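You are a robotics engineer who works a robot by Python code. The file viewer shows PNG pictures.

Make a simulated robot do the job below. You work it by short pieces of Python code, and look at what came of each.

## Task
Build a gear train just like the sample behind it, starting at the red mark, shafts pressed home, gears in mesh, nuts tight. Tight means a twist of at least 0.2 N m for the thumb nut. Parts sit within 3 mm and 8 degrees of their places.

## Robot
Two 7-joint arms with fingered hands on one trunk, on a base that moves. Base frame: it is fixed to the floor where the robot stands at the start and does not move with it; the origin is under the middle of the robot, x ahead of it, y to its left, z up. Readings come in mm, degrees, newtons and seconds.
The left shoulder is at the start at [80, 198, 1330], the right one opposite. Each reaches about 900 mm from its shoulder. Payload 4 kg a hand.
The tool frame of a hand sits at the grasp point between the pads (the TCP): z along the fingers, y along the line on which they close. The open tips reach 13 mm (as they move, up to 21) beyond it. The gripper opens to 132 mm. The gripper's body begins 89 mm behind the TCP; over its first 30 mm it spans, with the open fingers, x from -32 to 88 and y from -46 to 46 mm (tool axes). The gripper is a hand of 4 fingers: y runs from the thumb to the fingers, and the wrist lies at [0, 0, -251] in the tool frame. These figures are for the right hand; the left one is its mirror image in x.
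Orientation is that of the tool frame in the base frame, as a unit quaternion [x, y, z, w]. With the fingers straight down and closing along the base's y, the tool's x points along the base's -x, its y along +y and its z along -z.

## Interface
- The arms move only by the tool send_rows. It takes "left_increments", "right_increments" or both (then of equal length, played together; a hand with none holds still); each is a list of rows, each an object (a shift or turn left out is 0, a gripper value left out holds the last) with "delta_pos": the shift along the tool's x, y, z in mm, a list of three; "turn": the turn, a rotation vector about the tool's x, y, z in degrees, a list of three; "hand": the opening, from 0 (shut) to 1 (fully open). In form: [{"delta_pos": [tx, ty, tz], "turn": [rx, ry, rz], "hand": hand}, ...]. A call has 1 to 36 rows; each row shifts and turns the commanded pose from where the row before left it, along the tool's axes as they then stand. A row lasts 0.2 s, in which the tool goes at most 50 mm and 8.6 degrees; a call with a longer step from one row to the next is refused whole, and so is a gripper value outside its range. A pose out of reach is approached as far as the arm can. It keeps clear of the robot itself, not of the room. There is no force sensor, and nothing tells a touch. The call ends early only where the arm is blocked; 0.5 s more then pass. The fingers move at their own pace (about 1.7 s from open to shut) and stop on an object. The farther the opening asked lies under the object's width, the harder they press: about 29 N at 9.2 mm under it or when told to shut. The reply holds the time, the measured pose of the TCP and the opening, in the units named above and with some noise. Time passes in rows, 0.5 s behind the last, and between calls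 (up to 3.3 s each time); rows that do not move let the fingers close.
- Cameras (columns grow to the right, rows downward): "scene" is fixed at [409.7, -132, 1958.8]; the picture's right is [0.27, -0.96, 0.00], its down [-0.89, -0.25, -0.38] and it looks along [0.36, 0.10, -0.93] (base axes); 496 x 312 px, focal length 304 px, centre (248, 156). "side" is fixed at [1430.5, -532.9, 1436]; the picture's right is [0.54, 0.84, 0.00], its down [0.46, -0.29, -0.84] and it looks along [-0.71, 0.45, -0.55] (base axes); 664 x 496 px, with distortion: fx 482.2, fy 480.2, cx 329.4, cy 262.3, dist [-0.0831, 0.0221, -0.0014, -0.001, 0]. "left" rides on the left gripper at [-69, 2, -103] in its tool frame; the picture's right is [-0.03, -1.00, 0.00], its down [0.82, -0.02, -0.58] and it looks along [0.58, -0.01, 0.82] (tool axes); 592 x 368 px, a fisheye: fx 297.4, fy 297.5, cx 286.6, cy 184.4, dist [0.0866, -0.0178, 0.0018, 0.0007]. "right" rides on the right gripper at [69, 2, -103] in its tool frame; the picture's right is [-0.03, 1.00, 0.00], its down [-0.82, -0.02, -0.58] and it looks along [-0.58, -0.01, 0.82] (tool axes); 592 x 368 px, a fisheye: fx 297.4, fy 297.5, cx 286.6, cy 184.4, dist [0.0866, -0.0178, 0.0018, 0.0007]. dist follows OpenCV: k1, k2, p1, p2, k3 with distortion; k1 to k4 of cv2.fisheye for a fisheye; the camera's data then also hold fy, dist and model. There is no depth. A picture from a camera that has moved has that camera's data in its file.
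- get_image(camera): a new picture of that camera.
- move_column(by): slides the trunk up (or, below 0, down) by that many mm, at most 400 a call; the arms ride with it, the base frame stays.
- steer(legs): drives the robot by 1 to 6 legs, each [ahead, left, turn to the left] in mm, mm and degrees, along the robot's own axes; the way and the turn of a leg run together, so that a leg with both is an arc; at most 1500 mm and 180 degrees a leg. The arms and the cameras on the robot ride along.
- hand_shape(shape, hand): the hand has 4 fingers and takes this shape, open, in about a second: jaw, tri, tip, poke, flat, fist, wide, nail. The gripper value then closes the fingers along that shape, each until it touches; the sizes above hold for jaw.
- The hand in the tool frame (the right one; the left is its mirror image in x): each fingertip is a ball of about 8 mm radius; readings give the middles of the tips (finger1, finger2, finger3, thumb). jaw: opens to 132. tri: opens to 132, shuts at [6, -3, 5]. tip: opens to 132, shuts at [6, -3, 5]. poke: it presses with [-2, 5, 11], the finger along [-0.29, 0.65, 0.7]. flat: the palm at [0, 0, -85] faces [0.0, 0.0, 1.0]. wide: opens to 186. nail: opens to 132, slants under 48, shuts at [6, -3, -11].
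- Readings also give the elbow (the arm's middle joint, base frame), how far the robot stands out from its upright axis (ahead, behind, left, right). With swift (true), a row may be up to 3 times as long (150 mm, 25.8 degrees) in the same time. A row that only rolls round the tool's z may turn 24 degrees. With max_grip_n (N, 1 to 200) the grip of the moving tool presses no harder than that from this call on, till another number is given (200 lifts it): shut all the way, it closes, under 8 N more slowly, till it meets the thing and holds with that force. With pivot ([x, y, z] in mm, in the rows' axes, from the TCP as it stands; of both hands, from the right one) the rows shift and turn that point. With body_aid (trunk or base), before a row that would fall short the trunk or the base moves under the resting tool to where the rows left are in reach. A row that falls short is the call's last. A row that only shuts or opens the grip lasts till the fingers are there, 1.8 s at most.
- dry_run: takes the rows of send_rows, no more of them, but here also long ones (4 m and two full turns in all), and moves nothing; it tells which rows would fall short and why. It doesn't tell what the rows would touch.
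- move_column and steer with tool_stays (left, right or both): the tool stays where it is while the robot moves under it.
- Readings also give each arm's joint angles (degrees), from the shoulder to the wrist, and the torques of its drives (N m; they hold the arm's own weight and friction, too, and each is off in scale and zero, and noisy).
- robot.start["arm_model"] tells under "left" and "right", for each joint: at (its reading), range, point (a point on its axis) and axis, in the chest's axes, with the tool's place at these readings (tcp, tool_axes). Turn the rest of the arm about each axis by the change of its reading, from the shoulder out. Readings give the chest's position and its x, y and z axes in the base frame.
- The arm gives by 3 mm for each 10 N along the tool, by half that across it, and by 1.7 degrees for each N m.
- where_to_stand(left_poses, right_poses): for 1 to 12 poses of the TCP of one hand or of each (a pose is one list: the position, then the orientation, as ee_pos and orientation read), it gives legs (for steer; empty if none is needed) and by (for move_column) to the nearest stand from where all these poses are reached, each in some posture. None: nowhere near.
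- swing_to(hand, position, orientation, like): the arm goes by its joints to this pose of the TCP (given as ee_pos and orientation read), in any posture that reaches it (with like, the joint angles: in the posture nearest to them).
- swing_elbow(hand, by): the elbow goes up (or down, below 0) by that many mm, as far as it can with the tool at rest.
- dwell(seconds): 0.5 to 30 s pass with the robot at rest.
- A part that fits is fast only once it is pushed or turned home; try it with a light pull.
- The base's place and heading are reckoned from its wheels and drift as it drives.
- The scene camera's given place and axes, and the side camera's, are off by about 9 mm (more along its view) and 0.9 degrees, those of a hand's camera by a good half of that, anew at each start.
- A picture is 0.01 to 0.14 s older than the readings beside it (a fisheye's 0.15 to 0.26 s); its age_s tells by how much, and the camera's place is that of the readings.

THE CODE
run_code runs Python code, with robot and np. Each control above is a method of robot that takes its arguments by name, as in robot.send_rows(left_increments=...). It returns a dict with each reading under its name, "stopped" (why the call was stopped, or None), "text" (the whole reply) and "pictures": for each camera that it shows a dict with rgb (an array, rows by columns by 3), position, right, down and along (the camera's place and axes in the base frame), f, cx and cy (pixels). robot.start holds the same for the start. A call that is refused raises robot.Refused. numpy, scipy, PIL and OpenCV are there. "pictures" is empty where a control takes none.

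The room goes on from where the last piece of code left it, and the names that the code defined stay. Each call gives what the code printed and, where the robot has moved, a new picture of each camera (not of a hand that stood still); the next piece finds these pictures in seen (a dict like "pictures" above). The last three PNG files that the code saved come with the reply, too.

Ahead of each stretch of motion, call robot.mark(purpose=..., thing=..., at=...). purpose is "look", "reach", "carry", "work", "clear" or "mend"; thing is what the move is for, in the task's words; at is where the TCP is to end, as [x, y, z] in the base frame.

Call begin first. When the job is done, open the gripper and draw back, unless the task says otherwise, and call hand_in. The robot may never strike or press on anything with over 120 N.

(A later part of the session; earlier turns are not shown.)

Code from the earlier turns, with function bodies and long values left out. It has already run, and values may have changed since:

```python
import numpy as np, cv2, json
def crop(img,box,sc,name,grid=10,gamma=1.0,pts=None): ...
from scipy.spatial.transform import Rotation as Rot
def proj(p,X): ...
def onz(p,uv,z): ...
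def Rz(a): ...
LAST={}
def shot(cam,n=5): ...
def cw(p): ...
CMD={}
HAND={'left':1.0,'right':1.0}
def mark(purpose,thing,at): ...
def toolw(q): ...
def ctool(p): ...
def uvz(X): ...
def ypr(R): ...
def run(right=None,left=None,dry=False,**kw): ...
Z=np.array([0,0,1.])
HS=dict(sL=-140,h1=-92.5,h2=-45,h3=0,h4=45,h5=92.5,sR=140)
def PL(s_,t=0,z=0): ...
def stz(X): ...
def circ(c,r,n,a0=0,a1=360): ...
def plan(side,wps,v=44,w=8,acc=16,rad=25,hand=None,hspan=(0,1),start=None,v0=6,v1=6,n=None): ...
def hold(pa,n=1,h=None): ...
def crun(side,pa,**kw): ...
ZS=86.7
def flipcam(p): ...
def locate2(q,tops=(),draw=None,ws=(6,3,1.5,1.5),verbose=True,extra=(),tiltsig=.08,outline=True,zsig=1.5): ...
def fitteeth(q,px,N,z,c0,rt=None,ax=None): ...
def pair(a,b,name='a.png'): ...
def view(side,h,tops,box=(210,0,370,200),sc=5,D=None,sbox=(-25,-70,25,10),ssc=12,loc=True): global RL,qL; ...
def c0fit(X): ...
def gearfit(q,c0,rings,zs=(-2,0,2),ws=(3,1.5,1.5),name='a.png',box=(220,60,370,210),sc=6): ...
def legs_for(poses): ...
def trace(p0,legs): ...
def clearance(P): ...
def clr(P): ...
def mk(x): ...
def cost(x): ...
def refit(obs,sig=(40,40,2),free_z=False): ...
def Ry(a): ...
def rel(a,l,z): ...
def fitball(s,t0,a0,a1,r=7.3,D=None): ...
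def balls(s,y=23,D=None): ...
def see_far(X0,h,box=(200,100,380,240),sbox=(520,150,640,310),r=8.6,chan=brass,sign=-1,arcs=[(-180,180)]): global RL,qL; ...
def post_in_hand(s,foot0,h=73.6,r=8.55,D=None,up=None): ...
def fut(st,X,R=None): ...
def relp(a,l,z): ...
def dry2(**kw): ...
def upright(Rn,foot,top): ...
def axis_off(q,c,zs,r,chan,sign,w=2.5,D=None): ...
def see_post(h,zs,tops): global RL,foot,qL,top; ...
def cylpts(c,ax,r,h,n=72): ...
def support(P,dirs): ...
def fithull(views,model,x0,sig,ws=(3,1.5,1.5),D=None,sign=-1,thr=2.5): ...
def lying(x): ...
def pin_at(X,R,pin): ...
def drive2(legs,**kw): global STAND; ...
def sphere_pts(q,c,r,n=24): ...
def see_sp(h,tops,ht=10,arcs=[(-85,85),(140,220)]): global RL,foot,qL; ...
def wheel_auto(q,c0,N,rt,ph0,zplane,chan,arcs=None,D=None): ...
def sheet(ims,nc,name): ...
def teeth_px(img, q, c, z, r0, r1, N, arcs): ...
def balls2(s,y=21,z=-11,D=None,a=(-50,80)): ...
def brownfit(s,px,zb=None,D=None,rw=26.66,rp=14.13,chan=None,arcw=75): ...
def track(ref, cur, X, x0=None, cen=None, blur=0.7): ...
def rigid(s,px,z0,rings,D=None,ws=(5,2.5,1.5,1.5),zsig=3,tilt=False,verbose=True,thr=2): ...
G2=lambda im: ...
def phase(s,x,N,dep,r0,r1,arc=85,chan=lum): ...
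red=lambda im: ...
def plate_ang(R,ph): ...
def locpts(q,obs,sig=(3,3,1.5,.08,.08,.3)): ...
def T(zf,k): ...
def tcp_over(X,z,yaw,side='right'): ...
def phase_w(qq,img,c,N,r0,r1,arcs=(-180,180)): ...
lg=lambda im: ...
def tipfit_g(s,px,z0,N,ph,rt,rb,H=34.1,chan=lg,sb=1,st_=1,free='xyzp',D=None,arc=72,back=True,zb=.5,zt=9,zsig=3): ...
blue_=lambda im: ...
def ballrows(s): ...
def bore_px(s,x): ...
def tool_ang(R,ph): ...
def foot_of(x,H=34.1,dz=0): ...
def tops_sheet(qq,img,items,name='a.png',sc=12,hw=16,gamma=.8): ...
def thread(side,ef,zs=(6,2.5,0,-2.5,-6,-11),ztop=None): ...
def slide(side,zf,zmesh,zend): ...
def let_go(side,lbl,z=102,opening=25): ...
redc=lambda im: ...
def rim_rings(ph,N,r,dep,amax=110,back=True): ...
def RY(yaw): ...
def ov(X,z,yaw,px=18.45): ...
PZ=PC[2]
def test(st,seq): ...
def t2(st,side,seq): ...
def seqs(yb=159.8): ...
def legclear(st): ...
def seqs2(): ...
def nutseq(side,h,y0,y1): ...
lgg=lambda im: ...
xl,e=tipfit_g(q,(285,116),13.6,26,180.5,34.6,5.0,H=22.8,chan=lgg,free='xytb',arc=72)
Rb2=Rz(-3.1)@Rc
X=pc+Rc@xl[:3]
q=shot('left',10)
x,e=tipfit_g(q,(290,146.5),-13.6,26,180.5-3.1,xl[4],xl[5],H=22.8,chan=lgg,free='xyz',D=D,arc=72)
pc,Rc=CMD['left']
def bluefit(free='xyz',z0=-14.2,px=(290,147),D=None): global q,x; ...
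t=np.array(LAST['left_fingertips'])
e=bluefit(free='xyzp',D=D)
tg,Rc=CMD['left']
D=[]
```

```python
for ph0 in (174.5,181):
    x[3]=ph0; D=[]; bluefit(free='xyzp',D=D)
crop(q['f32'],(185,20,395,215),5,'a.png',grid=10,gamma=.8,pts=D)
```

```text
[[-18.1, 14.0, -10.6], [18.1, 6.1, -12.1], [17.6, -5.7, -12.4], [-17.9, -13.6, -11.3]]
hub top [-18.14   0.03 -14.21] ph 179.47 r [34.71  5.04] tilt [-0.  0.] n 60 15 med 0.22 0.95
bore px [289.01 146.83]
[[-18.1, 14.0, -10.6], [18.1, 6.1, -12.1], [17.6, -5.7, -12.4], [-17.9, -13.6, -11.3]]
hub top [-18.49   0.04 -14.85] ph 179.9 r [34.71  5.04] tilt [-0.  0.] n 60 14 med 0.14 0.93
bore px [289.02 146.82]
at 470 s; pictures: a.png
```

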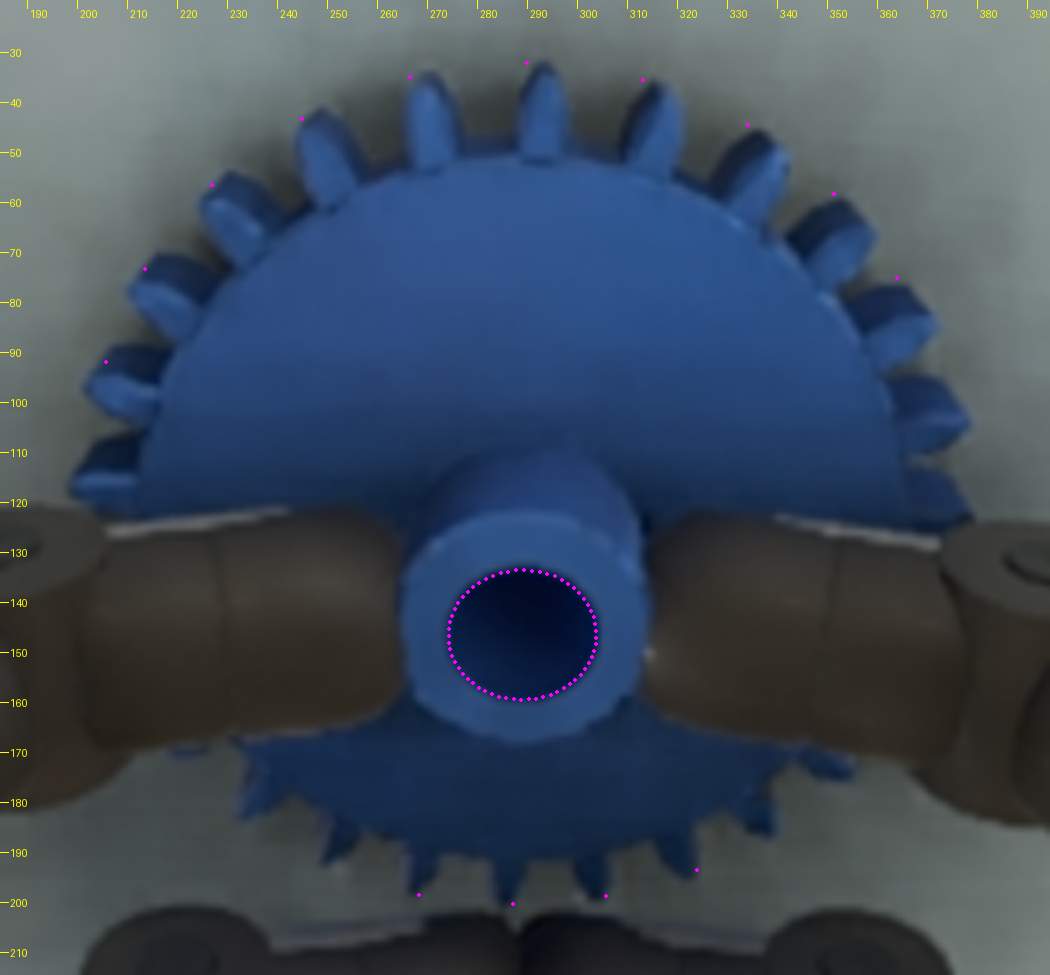

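```python
x[3]=181.6; D=[]; e=bluefit(free='xyz',D=D); x_tab=x.copy()
assert abs(x[0]+18.1)<.7
tg,Rc=CMD['left']
mark('carry','blue gear',ov(PL(HS[5]),PZ+60,159.8,-18.1)[0])
run(left=[(tg+dz*Z,Rc,None) for dz in (2,5,9,13)])
D=[]; bluefit(free='xyzuv',D=D)
crop(q['f32'],(185,20,395,215),5,'a.png',grid=10,gamma=.8,pts=D)
```

```text
[[-18.1, 14.0, -10.6], [18.1, 6.1, -12.1], [17.6, -5.7, -12.4], [-17.9, -13.6, -11.3]]
hub top [-18.61   0.03 -15.08] ph 181.6 r [34.71  5.04] tilt [0. 0.] n 60 14 med 0.1 0.27
bore px [289.09 146.84]
Traceback (most recent call last):
  File "code257", line 5, in <module>
    mark('carry','blue gear',ov(PL(HS[5]),PZ+60,159.8,-18.1)[0])
                                   ~~^^^
KeyError: 5
at 470 s; pictures: none, as the robot has not moved
```

```python
print(HS)
tg,Rc=CMD['left']
mark('carry','blue gear',ov(PL(HS['h5']),PZ+60,159.8,-18.1)[0])
run(left=[(tg+dz*Z,Rc,None) for dz in (2,5,9,13)])
D=[]; bluefit(free='xyzuv',D=D)
crop(q['f32'],(185,20,395,215),5,'a.png',grid=10,gamma=.8,pts=D)
```

```text
{'sL': -140, 'h1': -92.5, 'h2': -45, 'h3': 0, 'h4': 45, 'h5': 92.5, 'sR': 140}
left t 471.2 cmd [ 755.3 -113.8  881.4] ee-cmd [ 2.1  0.5 -1.4] yaw 156.85 tilt [ 0.13 -0.39] w 5.8 chest 1392.1 stop None tq [0.91, 14.06, 11.95, 6.64]
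[[-17.6, 14.7, -11.2], [18.1, 6.1, -12.1], [17.6, -5.7, -12.4], [-17.9, -13.6, -11.3]]
hub top [-18.99   0.41 -14.72] ph 181.6 r [34.71  5.04] tilt [1.4 1.6] n 60 14 med 0.14 0.33
bore px [287.96 145.34]
at 471 s; pictures: scene, left, side, a.png
```

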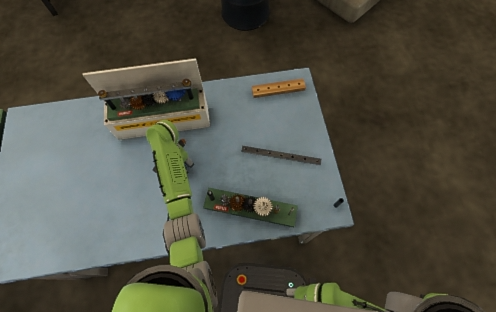

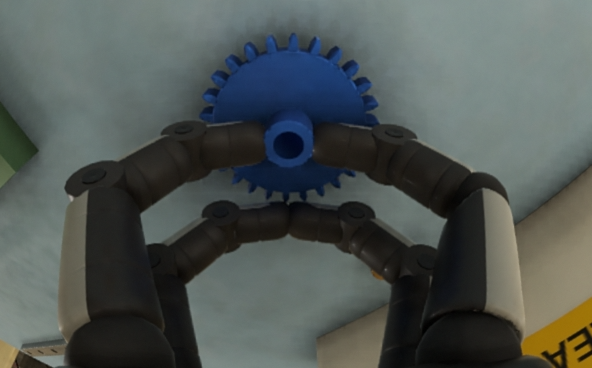

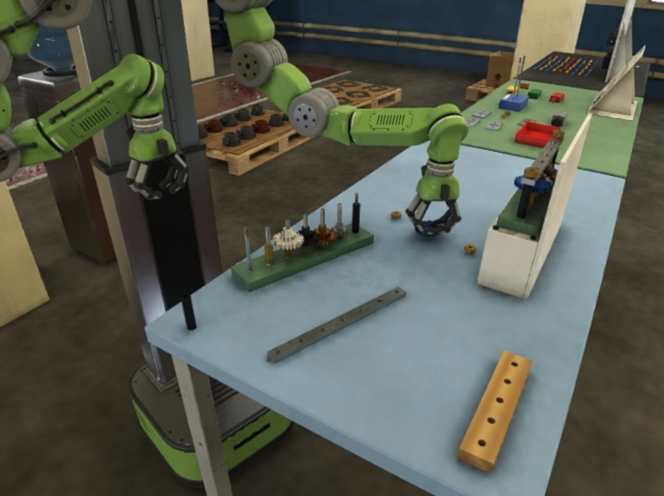

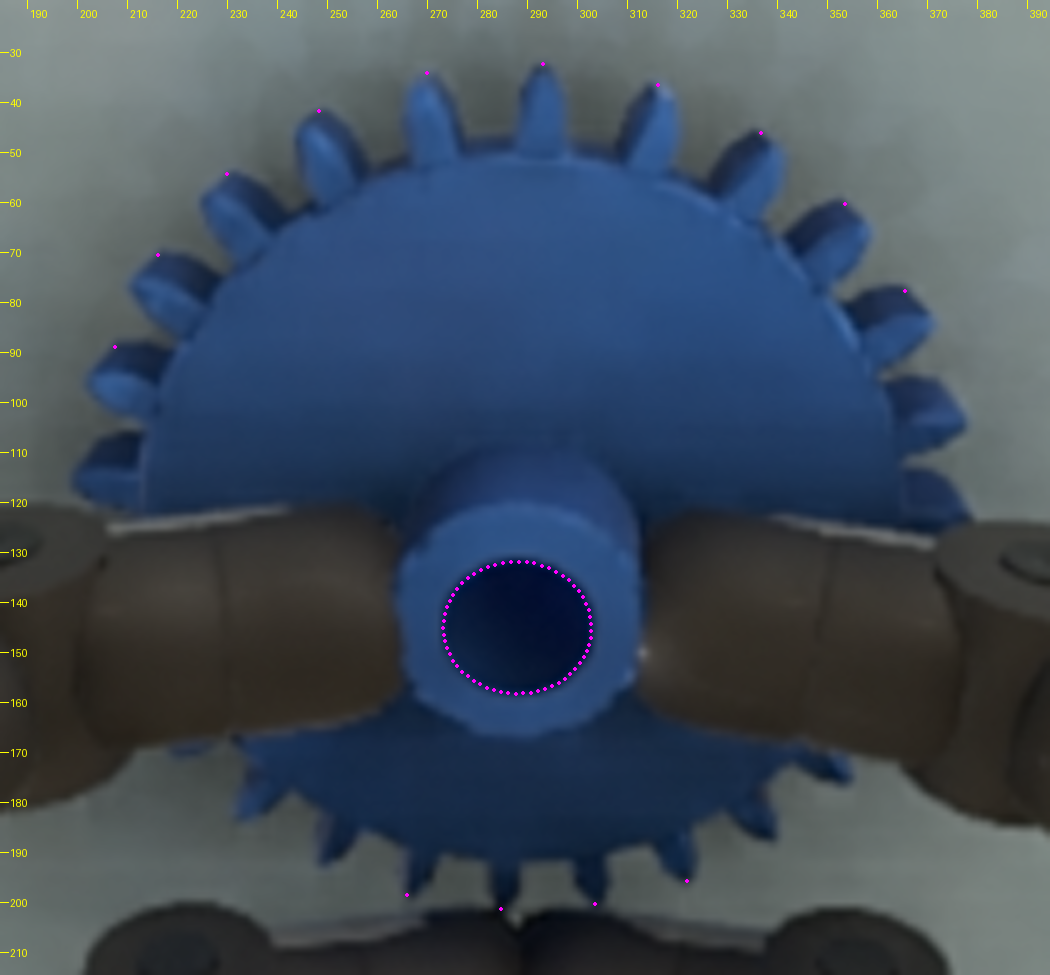

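```python
for yw in (152,156,159.8,164,168): print(yw,(plate_ang(RY(yw),x[3])+.7+6.923)%13.846-6.923)
def foot_ofL(x,H=22.8): c=x[:3].copy(); return c+Rot.from_rotvec(np.radians([x[-2],x[-1],0])).apply([0,0,H]),c
foot,top=foot_ofL(x); print(foot,top)
```

```text
152 1.8705725622020264
156 5.870572562202055
159.8 -4.175427437797948
164 0.024572562202040515
168 4.0245725622020405
[-18.35891621  -0.13248501   8.06827003] [-18.98874611   0.41327601 -14.71649372]
at 471 s; pictures: none, as the robot has not moved
```

```python
side='left'
Rg=upright(RY(163.2),foot,top); print(ypr(Rg))
hov=PL(HS['h5'],0,ZS+14)-Rg@foot
p0,R0=CMD['left']
zc=PZ+100+8+16
wps=[(np.r_[p0[:2]+(hov[:2]-p0[:2])*.12,zc-25],R0),(np.r_[p0[:2]+(hov[:2]-p0[:2])*.45,zc+6],Rg),(np.r_[hov[:2],zc+4],Rg),(hov,Rg,12)]
pa=plan('left',wps,v=30,acc=7,rad=30,v0=5,v1=4)
for p,R,h in pa: print(stz(p+R@foot).round(0),end=' ')
print(len(pa),run(left=pa,dry=True))
```

```text
yaw 163.18 tilt [-2.09  0.04]
[-295.   86.   -1.] [-289.   85.   12.] [-280.   83.   31.] [-268.   80.   56.] [-253.   77.   81.] [-228.   71.   96.] [-200.   65.  103.] [-172.   58.  110.] [-143.   52.  117.] [-115.   46.  121.] [-86.  39. 122.] [-57.  33. 122.] [-29.  27. 122.] [ -0.  20. 121.] [ 29.  14. 121.] [ 55.   8. 121.] [ 75.   4. 120.] [ 88.   1. 117.] [ 92.  -0. 108.] [ 92.  -0. 101.] 20 every row is in reach
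at 471 s; pictures: scene, side
```

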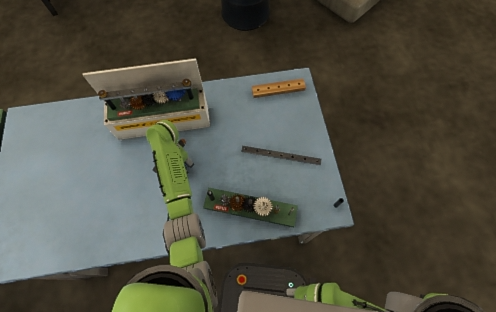

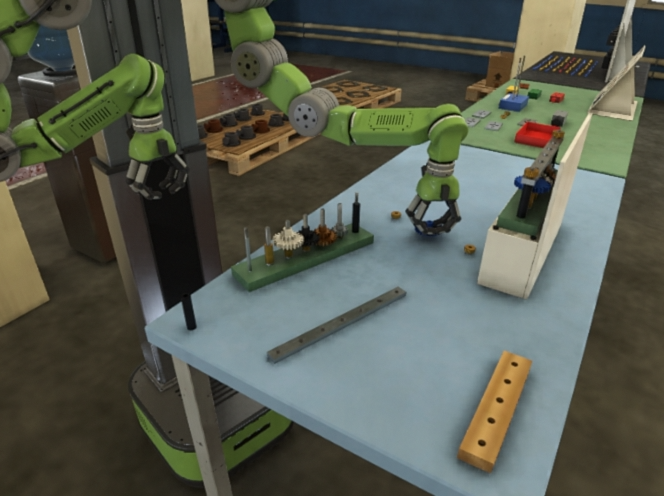

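```python
crun('left',pa)
D=[]; bluefit(free='xyzuv',D=D); foot,top=foot_ofL(x); print(foot,top)
crop(q['f32'],(185,20,395,215),5,'b.png',grid=10,gamma=.8,pts=D)
view('left','h5',(),box=(100,0,500,260),sc=2.5 and 2)
```

```text
left t 476.4 cmd [ 533.4 -444.3  990.1] ee-cmd [ 3.9  0.1 -1.3] yaw 163.31 tilt [-2.2  -0.13] w 5.7 chest 1391.9 stop None tq [1.24, 8.56, 11.93, 6.37]
[[-17.5, 14.2, -11.1], [18.1, 6.1, -12.1], [17.6, -5.7, -12.4], [-17.9, -13.6, -11.3]]
hub top [-19.1    0.45 -14.33] ph 181.6 r [34.71  5.04] tilt [1.8 1.4] n 60 13 med 0.1 0.38
bore px [287.85 144.52]
[-18.55013795  -0.27949752   8.44912781] [-19.09741863   0.44811023 -14.33268667]
locate n [42, 0] med [0.07, None] shift [ 1.26 -2.7   1.22] [0.01 0.   0.04] bias [0.11 0.17] sig [0.32 0.34 0.49]
tool [ 97.76  16.62 108.56] yaw 163.22 tilt [-2.31  0.06] [[-17.5, 14.2, -11.1], [18.1, 6.1, -12.1], [17.6, -5.7, -12.4], [-17.9, -13.6, -11.3]]
at 476 s; pictures: scene, left, side, b.png, a.png
```

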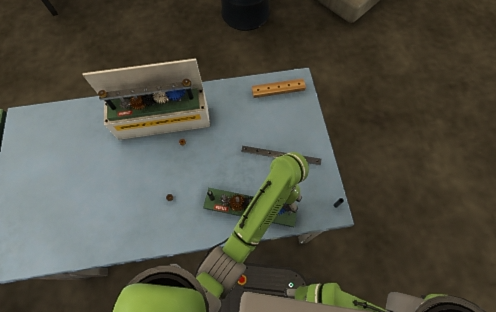

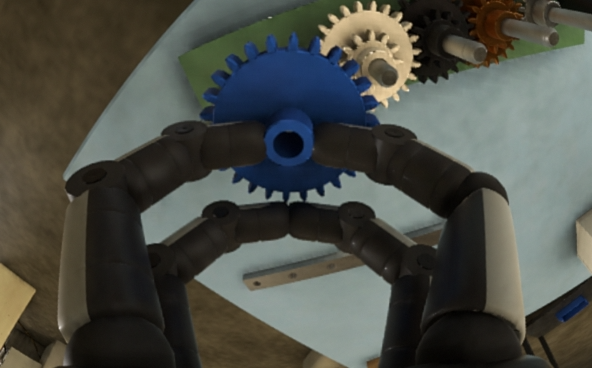

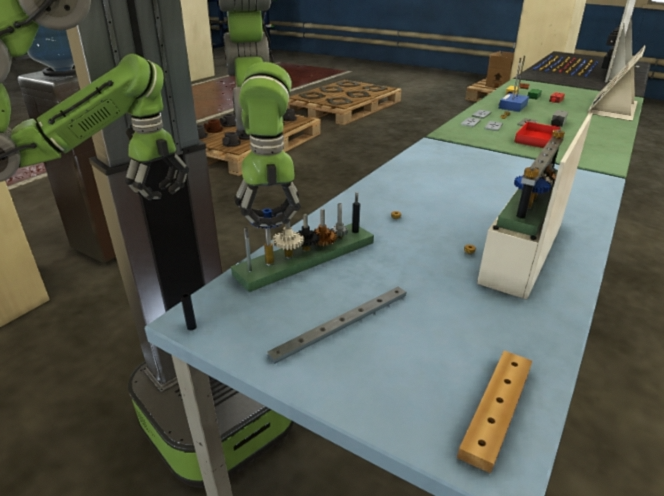

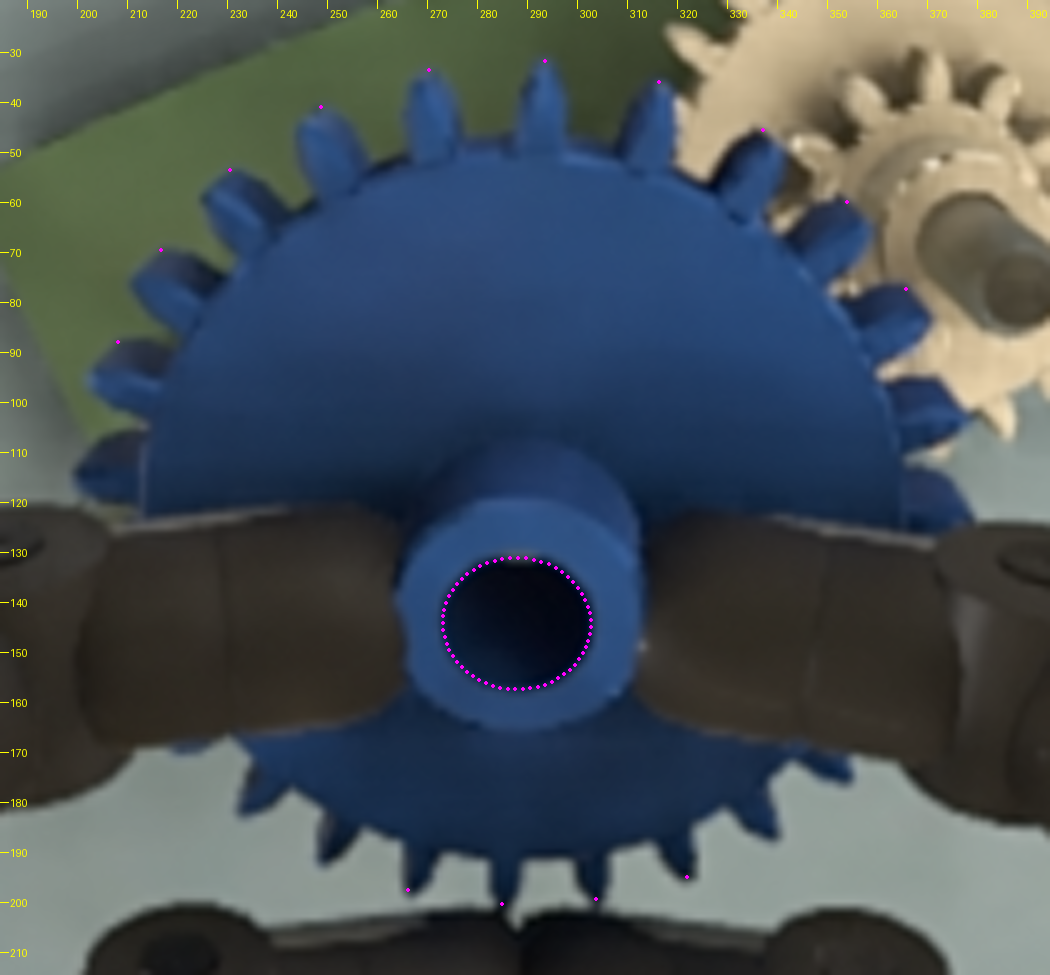

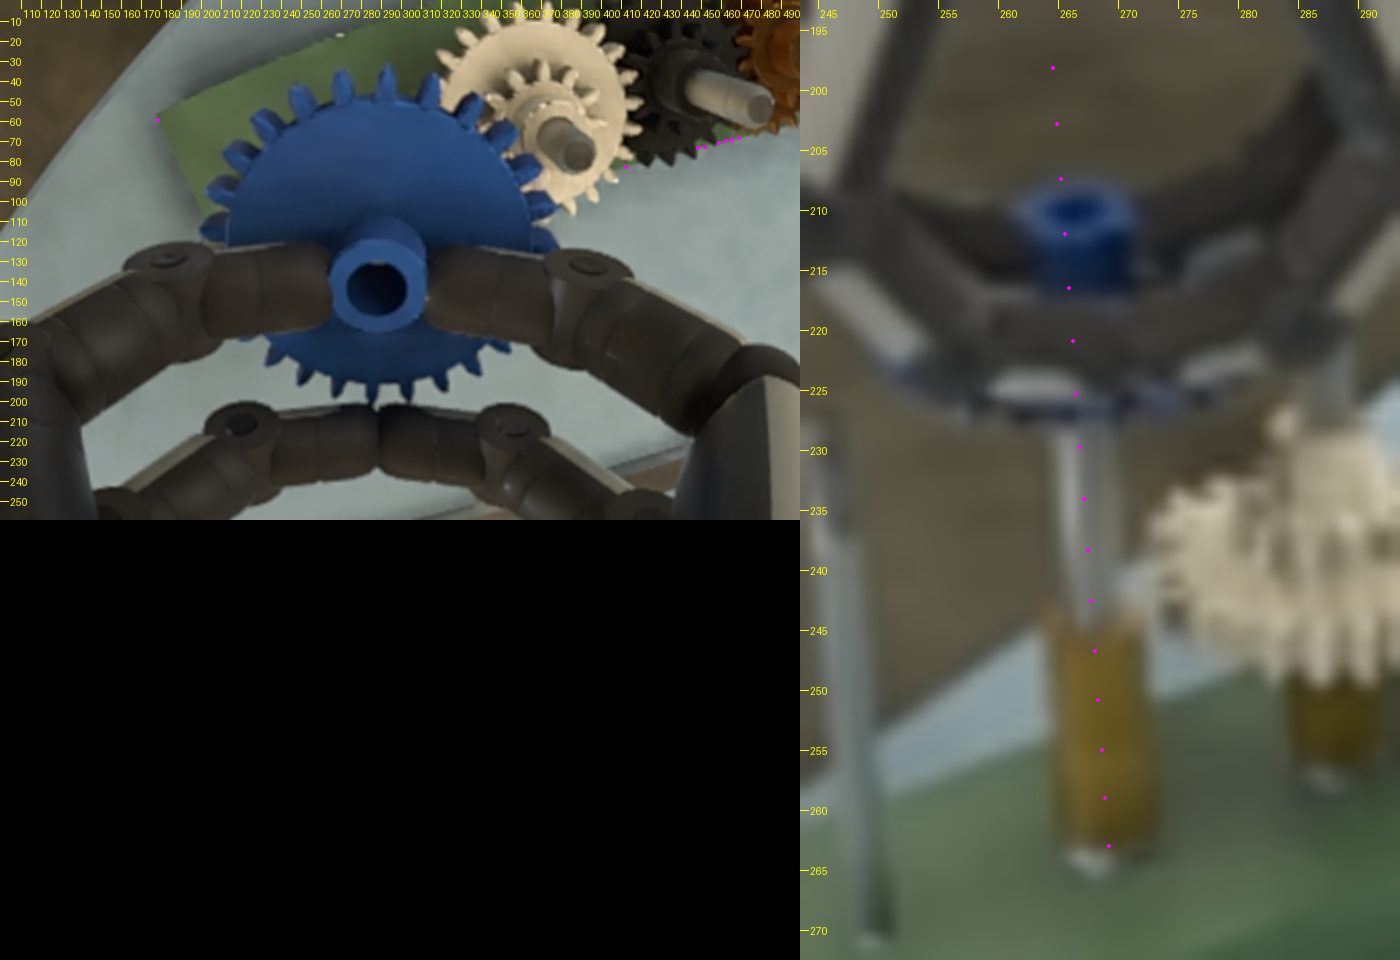

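```python
RL=shot('left',8); qL=locate2(cw(RL),tops=('h4','h3','h2'))
tops_sheet(qL,RL['f32'],[('h4',ZS),('h3',ZS),('h2',ZS)],sc=14)
p,R=toolw(qL); print(stz(p+R@foot)-[92.5,0,0],stz(p+R@top)-[92.5,0,0])
```

```text
locate n [43, 0, 27, 28, 28] med [0.06, None, 0.2, 0.23, 0.14] shift [ 1.49 -1.75  0.75] [0.08 0.39 0.06] bias [0.16 0.17 0.7  0.33 0.16] sig [0.09 0.07 0.17]
h4 [389.3  77.6]
h3 [480.   54.2]
h2 [553.6  38.4]
[-1.1900e+00 -7.0000e-02  1.0034e+02] [ -0.97   0.18 123.14]
at 476 s; pictures: a.png
```

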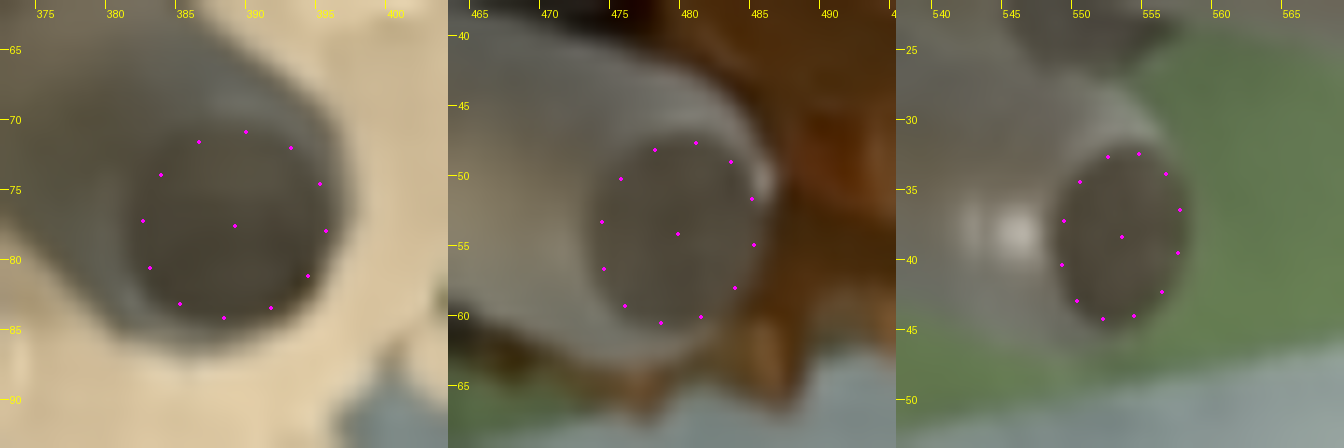

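```python
q2=locpts(cw(RL),[(PL(HS['h4'],0,ZS),(388.9,77.6),.25),(PL(HS['h3'],0,ZS),(479.5,54.3),.25),(PL(HS['h2'],0,ZS),(553.4,38.2),.3),(PL(165,-37.5,0),(179.5,59.3),.6)],sig=(3,3,1.5,.2,.2,.3))
p2,R2=toolw(q2); print(stz(p2+R2@foot)-[92.5,0,0])
ef=stz(p+R@foot)-[92.5,0,0]; ef2=stz(p2+R2@foot)-[92.5,0,0]
assert np.abs(ef-ef2)[:2].max()<.8
ef=(ef+ef2)/2; print(ef,(plate_ang(R,x[3])+.7+6.923)%13.846-6.923)
thread('left',ef,zs=(9,5,2.5,0,-2.5,-6,-11))
D=[]; bluefit(free='xyzuv',D=D); 
view('left','h5',('h4','h3'),box=(180,0,440,230),sc=4,D=D)
p,R=toolw(qL); f_,t_=foot_ofL(x); print(stz(p+R@f_)-[92.5,0,0],stz(p+R@t_)-[92.5,0,0])
```

```text
shift [ 1.45 -2.25  1.71] [-0.21  0.3  -0.17] res [[0.1, 0.2], [-0.0, -0.1], [-0.1, -0.0], [-0.7, -1.7]]
[ -1.26  -0.53 101.26]
[ -1.225  -0.3   100.8  ] -0.735217603591833
left t 478.1 cmd [ 533.2 -445.6  965. ] ee-cmd [3.9 0.6 1.6] yaw 163.31 tilt [-2.2  -0.13] w 5.7 chest 1395.7 stop None tq [1.3, 7.87, 11.31, 6.66]
[[-17.5, 14.2, -11.1], [18.1, 6.1, -12.1], [17.6, -5.7, -12.4], [-17.9, -13.6, -11.3]]
hub top [-19.13   0.48 -14.29] ph 181.6 r [34.71  5.04] tilt [1.4 2. ] n 60 14 med 0.08 0.17
bore px [287.76 144.39]
locate n [22, 0, 28, 28] med [0.07, None, 0.26, 0.34] shift [-0.71 -1.36  1.84] [-0.09  0.12  0.05] bias [0.31 0.17 0.32 0.3 ] sig [0.13 0.09 0.21]
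tool [98.76 17.46 85.33] yaw 163.23 tilt [-2.55  0.  ] [[-17.5, 14.2, -11.1], [18.1, 6.1, -12.1], [17.6, -5.7, -12.4], [-17.9, -13.6, -11.3]]
[-0.12  0.   77.45] [-2.6000e-01 -1.0000e-02  1.0025e+02]
at 478 s; pictures: scene, left, side, a.png
```

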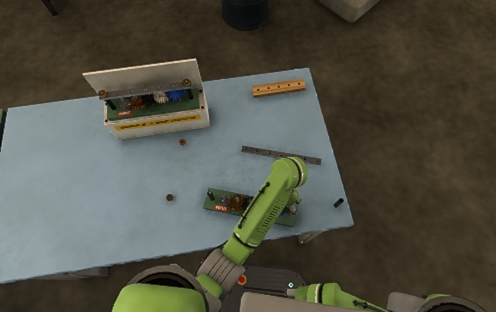

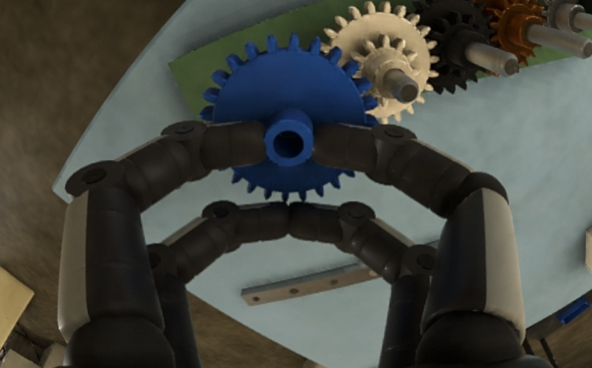

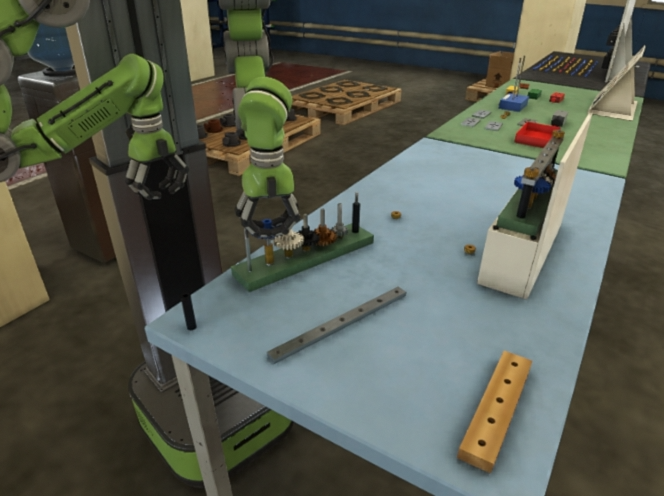

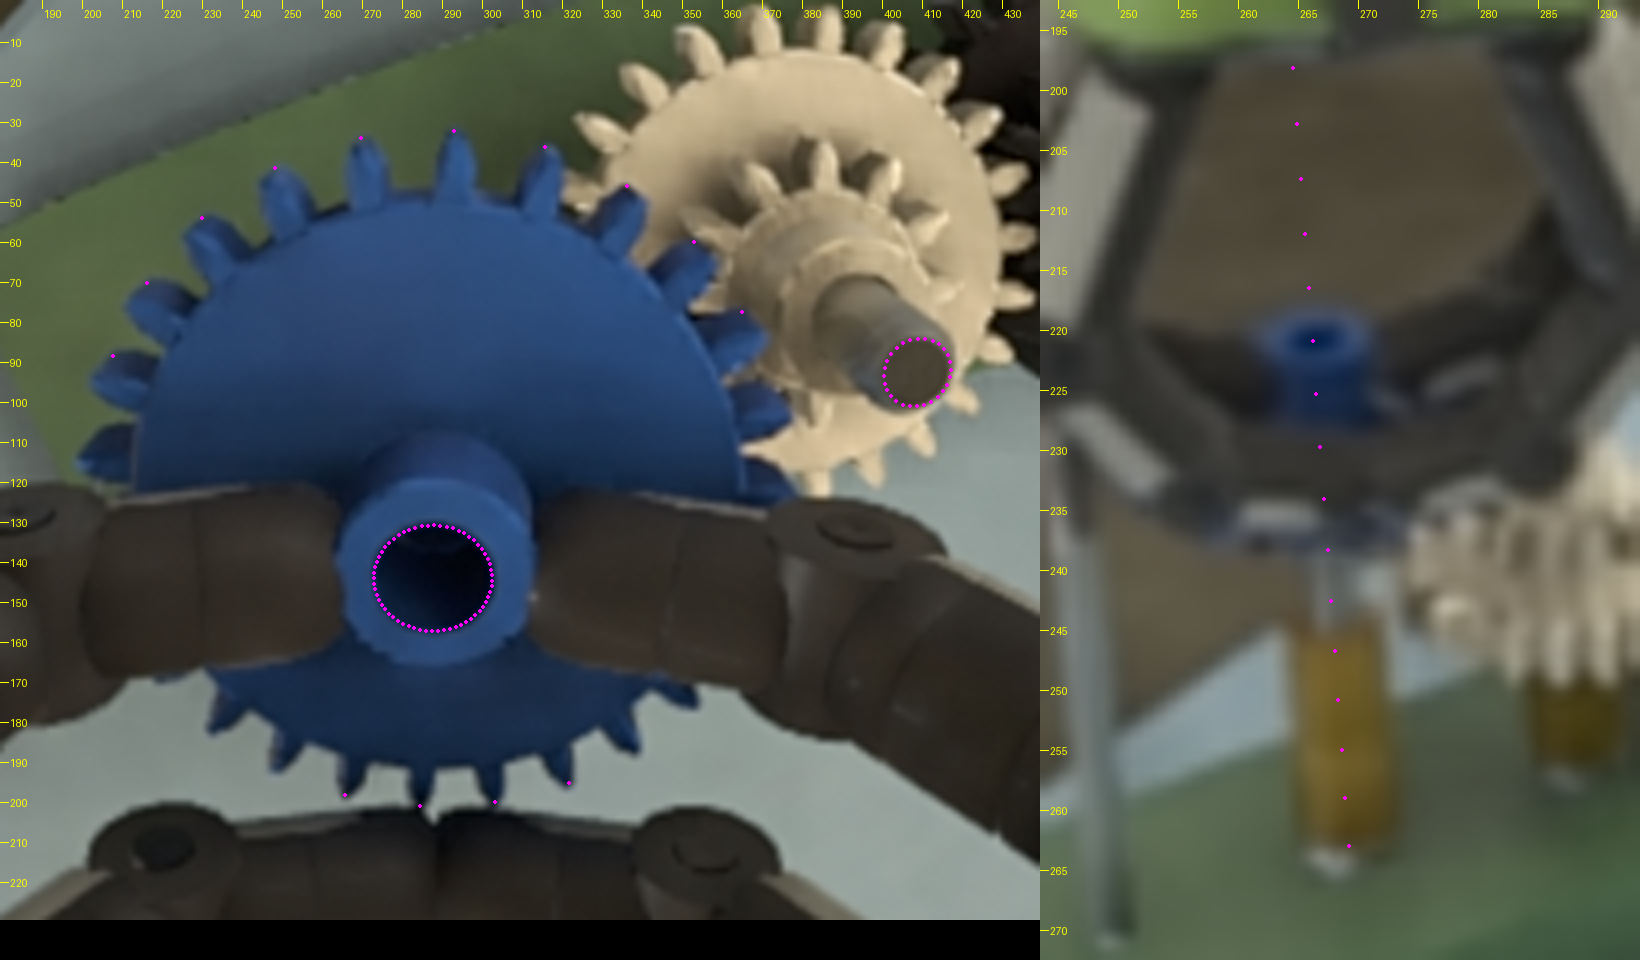

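```python
pe=p-(77.45-46)*Z
for h,z in(('h4',ZS),('sR',100),('sR',80)): print(h,(R.T@(PL(HS[h],0,z)-pe)).round(1))
```

```text
h4 [-36.3 -43.2 -32.9]
sR [ -3.3  46.1 -44.7]
sR [ -2.7  45.5 -24.7]
at 478 s; pictures: none, as the robot has not moved
```

```python
RL=shot('left',10); qL=locate2(cw(RL),tops=('h4','h3','h2'))
c4=PL(HS['h4'],0,0)
pts=[]
for k in range(12):
    a=np.radians(1.5+15+30*k)
    for r_,z in((17.3,54.5),(15,55.5),(13,55.5)): pts.append(PL(45+r_*np.cos(a),r_*np.sin(a),z))
crop(RL['f32'],(335,20,435,130),10,'a.png',grid=10,gamma=1.3,pts=proj(qL,np.array(pts)))
qt=ctool(RL)
for px,xx in(((185,130),-27.5),((395,132),-27.9),((222,212),8.1),((356,212),7.6)):
    a=qt['position']; b=np.ravel(onz(qt,np.array([px],float),0)); print(px,(a+(b-a)*(xx-a[0])/(b[0]-a[0])).round(1))
```

```text
locate n [22, 0, 28, 28, 4] med [0.07, None, 0.26, 0.4, 0.03] shift [-0.74 -1.33  1.74] [-0.12  0.13  0.02] bias [0.31 0.17 0.34 0.39 0.39] sig [0.12 0.09 0.22]
(185, 130) [-27.5  33.3 -20.1]
(395, 132) [-27.9 -33.7 -20.5]
(222, 212) [  8.1  25.4 -18.6]
(356, 212) [  7.6 -26.5 -18.6]
at 478 s; pictures: a.png
```

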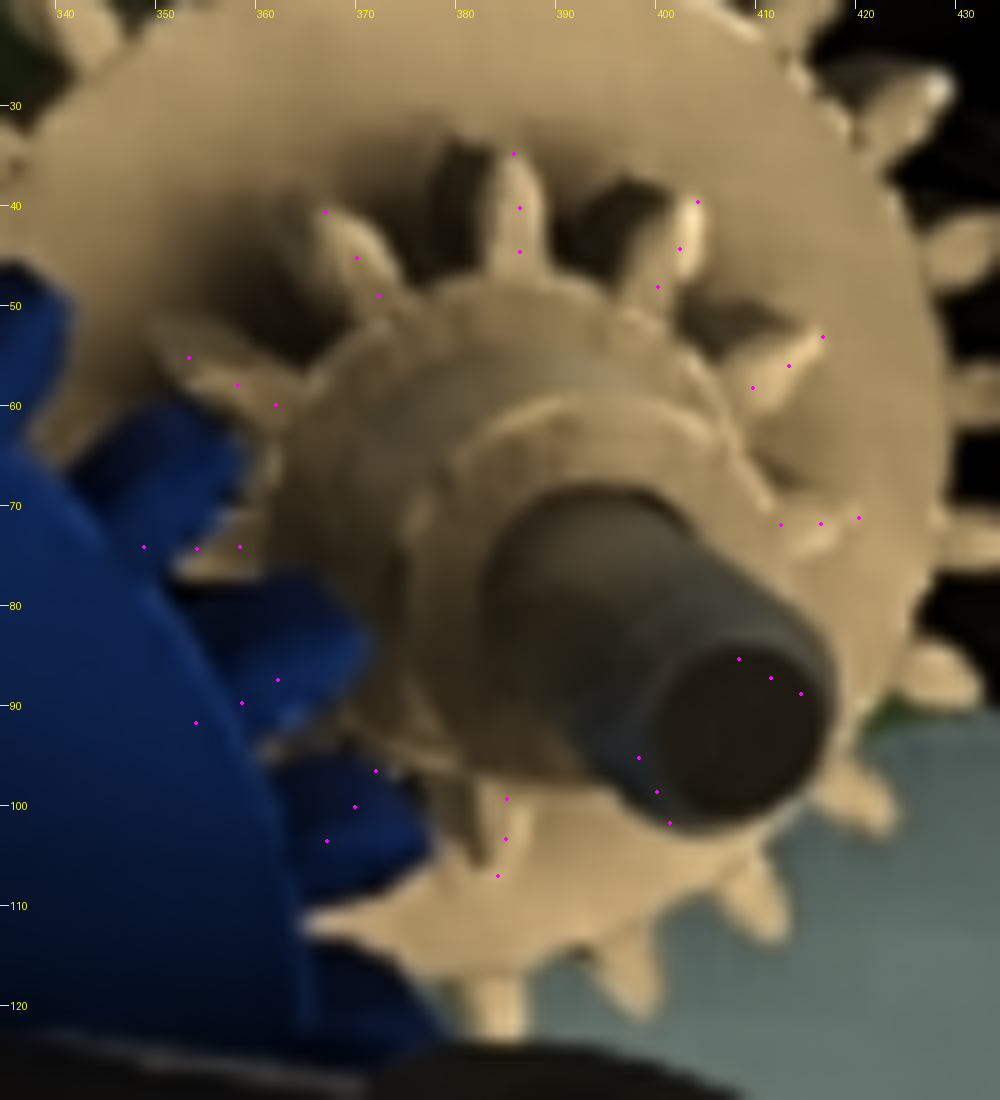

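```python
pc,Rc=CMD['left']; p,R=toolw(qL)
M=Rz(-.8); piv=pc+(PL(60,0,0)-p); piv[2]=pc[2]
pn_=piv+M@(pc-piv); Rn=M@Rc
zf=77.4
pa=plan('left',[(pn_-(zf-58)*Z,Rn,9),(pn_-(zf-48.5)*Z,Rn,3.5)],v0=4,v1=3,rad=1); print(len(pa))
crun('left',pa)
D=[]; bluefit(free='xyzuv',D=D); 
view('left','h5',('h4','h3'),box=(180,0,440,230),sc=4,D=D)
p,R=toolw(qL); f_,t_=foot_ofL(x); print(stz(p+R@f_)-[92.5,0,0],stz(p+R@t_)-[92.5,0,0])
```

```text
6
left t 479.6 cmd [ 532.6 -445.6  936.1] ee-cmd [ 3.   0.2 -0.4] yaw 162.16 tilt [-2.09  0.24] w 5.7 chest 1395.7 stop None tq [1.41, 8.26, 10.74, 6.3]
[[-17.5, 14.2, -11.1], [18.1, 6.1, -12.1], [17.6, -5.7, -12.4], [-17.9, -13.6, -11.3]]
hub top [-19.63   0.09 -13.14] ph 181.6 r [34.71  5.04] tilt [-2.2 15.1] n 21 13 med 0.81 0.7
bore px [288.87 141.52]
locate n [16, 0, 11, 7] med [0.07, None, 0.32, 0.44] shift [ 3.03 -1.08 -0.17] [-0.03  0.14 -0.02] bias [ 0.96  0.17  0.27 -0.16] sig [0.11 0.17 0.38]
tool [101.49  18.61  53.55] yaw 162.27 tilt [-2.05  0.22] [[-17.5, 14.2, -11.1], [18.1, 6.1, -12.1], [17.6, -5.7, -12.4], [-17.9, -13.6, -11.3]]
[ 4.91  5.21 45.11] [ 1.74  0.78 67.25]
at 480 s; pictures: scene, left, side, a.png
```

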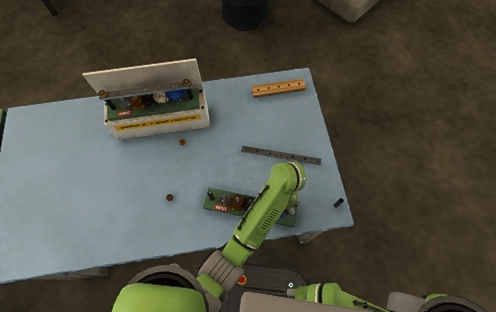

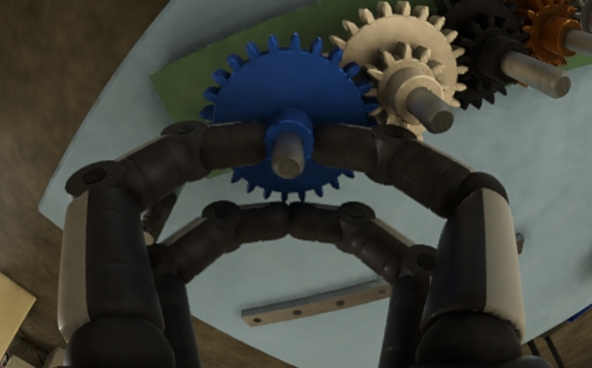

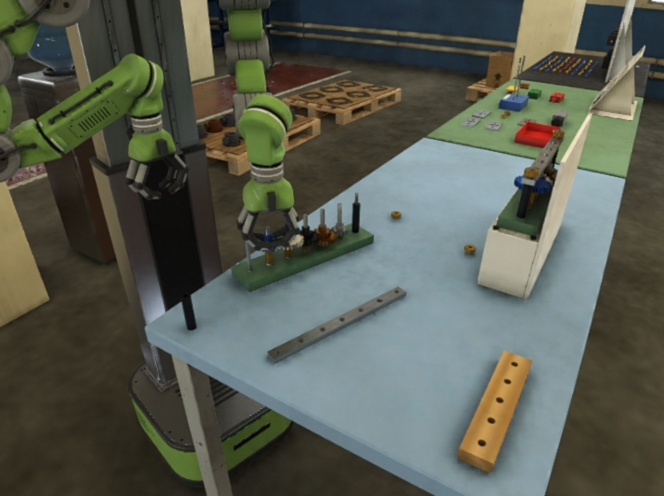

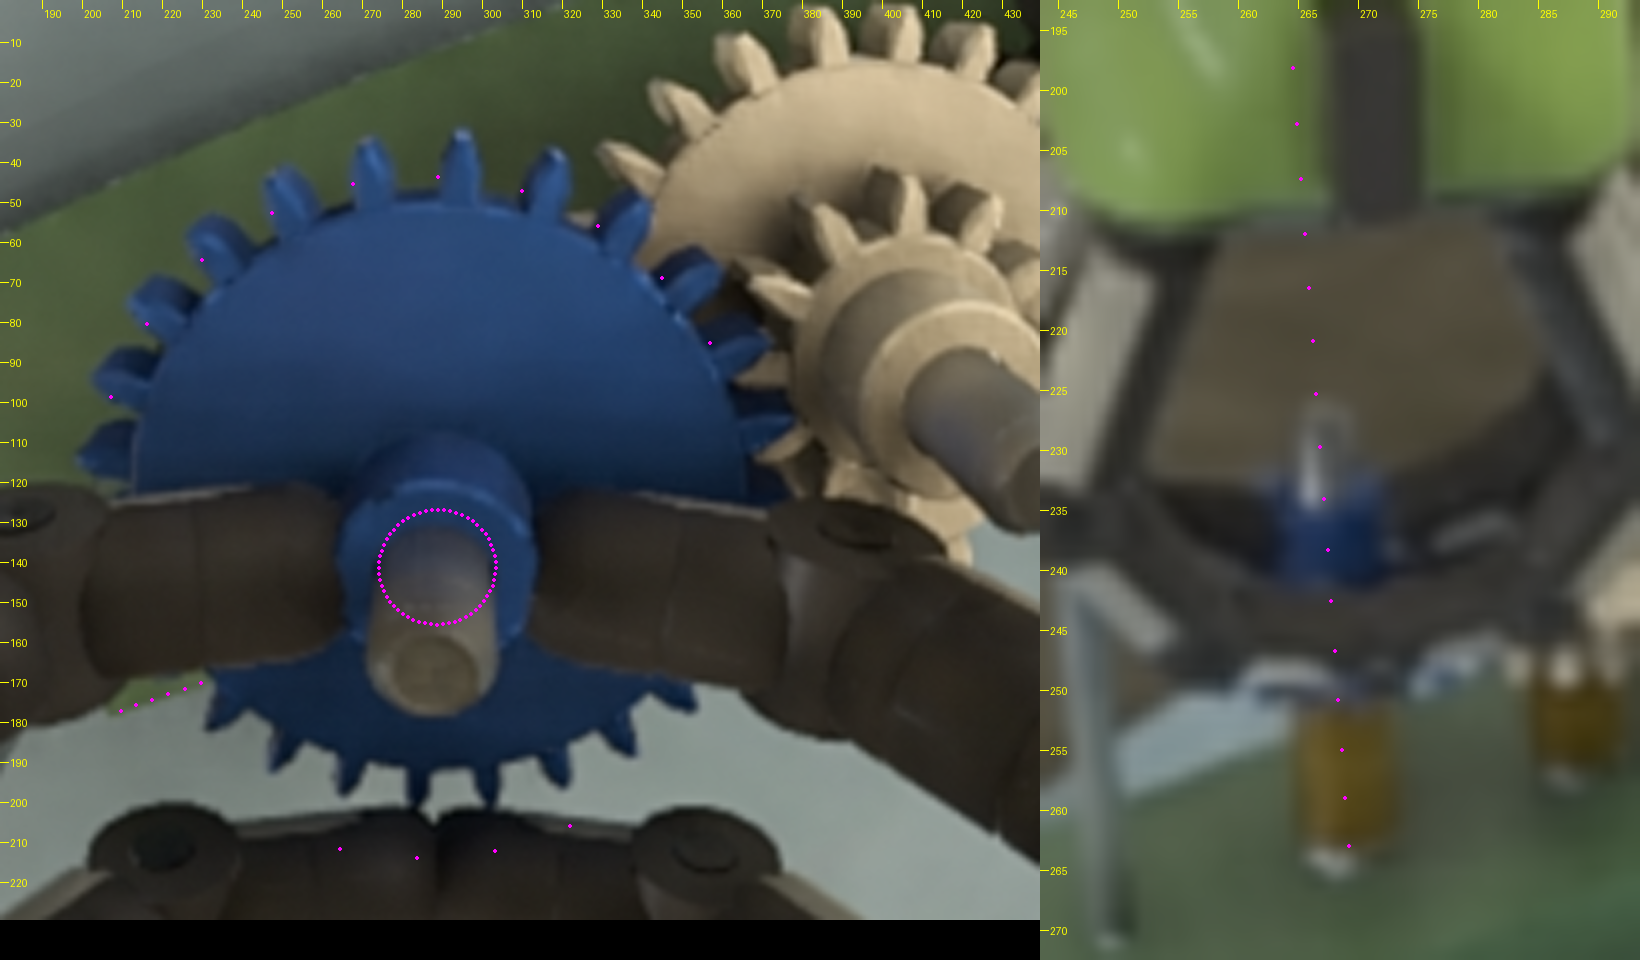

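```python
let_go('left','blue gear',z=114,opening=22)
RL=shot('left',8); qL=locate2(cw(RL),tops=('h5','h4','h3'))
D=[]
for h,z in(('h5',68),('h4',68)): D+=list(proj(qL,circ(PL(HS[h],0,z),7.6,24)[0]))
D+=list(proj(qL,circ(PL(92.5,0,55),29.4,48)[0]))
crop(RL['f32'],(180,0,460,160),5,'a.png',grid=10,gamma=.8,pts=D)
```

```text
left t 481.9 cmd [ 532.6 -445.6  995.9] ee-cmd [2.2 0.8 0.1] yaw 162.16 tilt [-2.22  0.05] w 22.4 chest 1397.9 stop None tq [1.55, 8.5, 11.81, 6.02]
locate n [45, 0, 24, 28, 28] med [0.09, None, 0.1, 0.24, 0.25] shift [ 0.7  -2.98  0.76] [0.09 0.31 0.05] bias [-0.04  0.17 -0.15  0.54  0.37] sig [0.07 0.04 0.13]
at 482 s; pictures: scene, left, side, a.png
```

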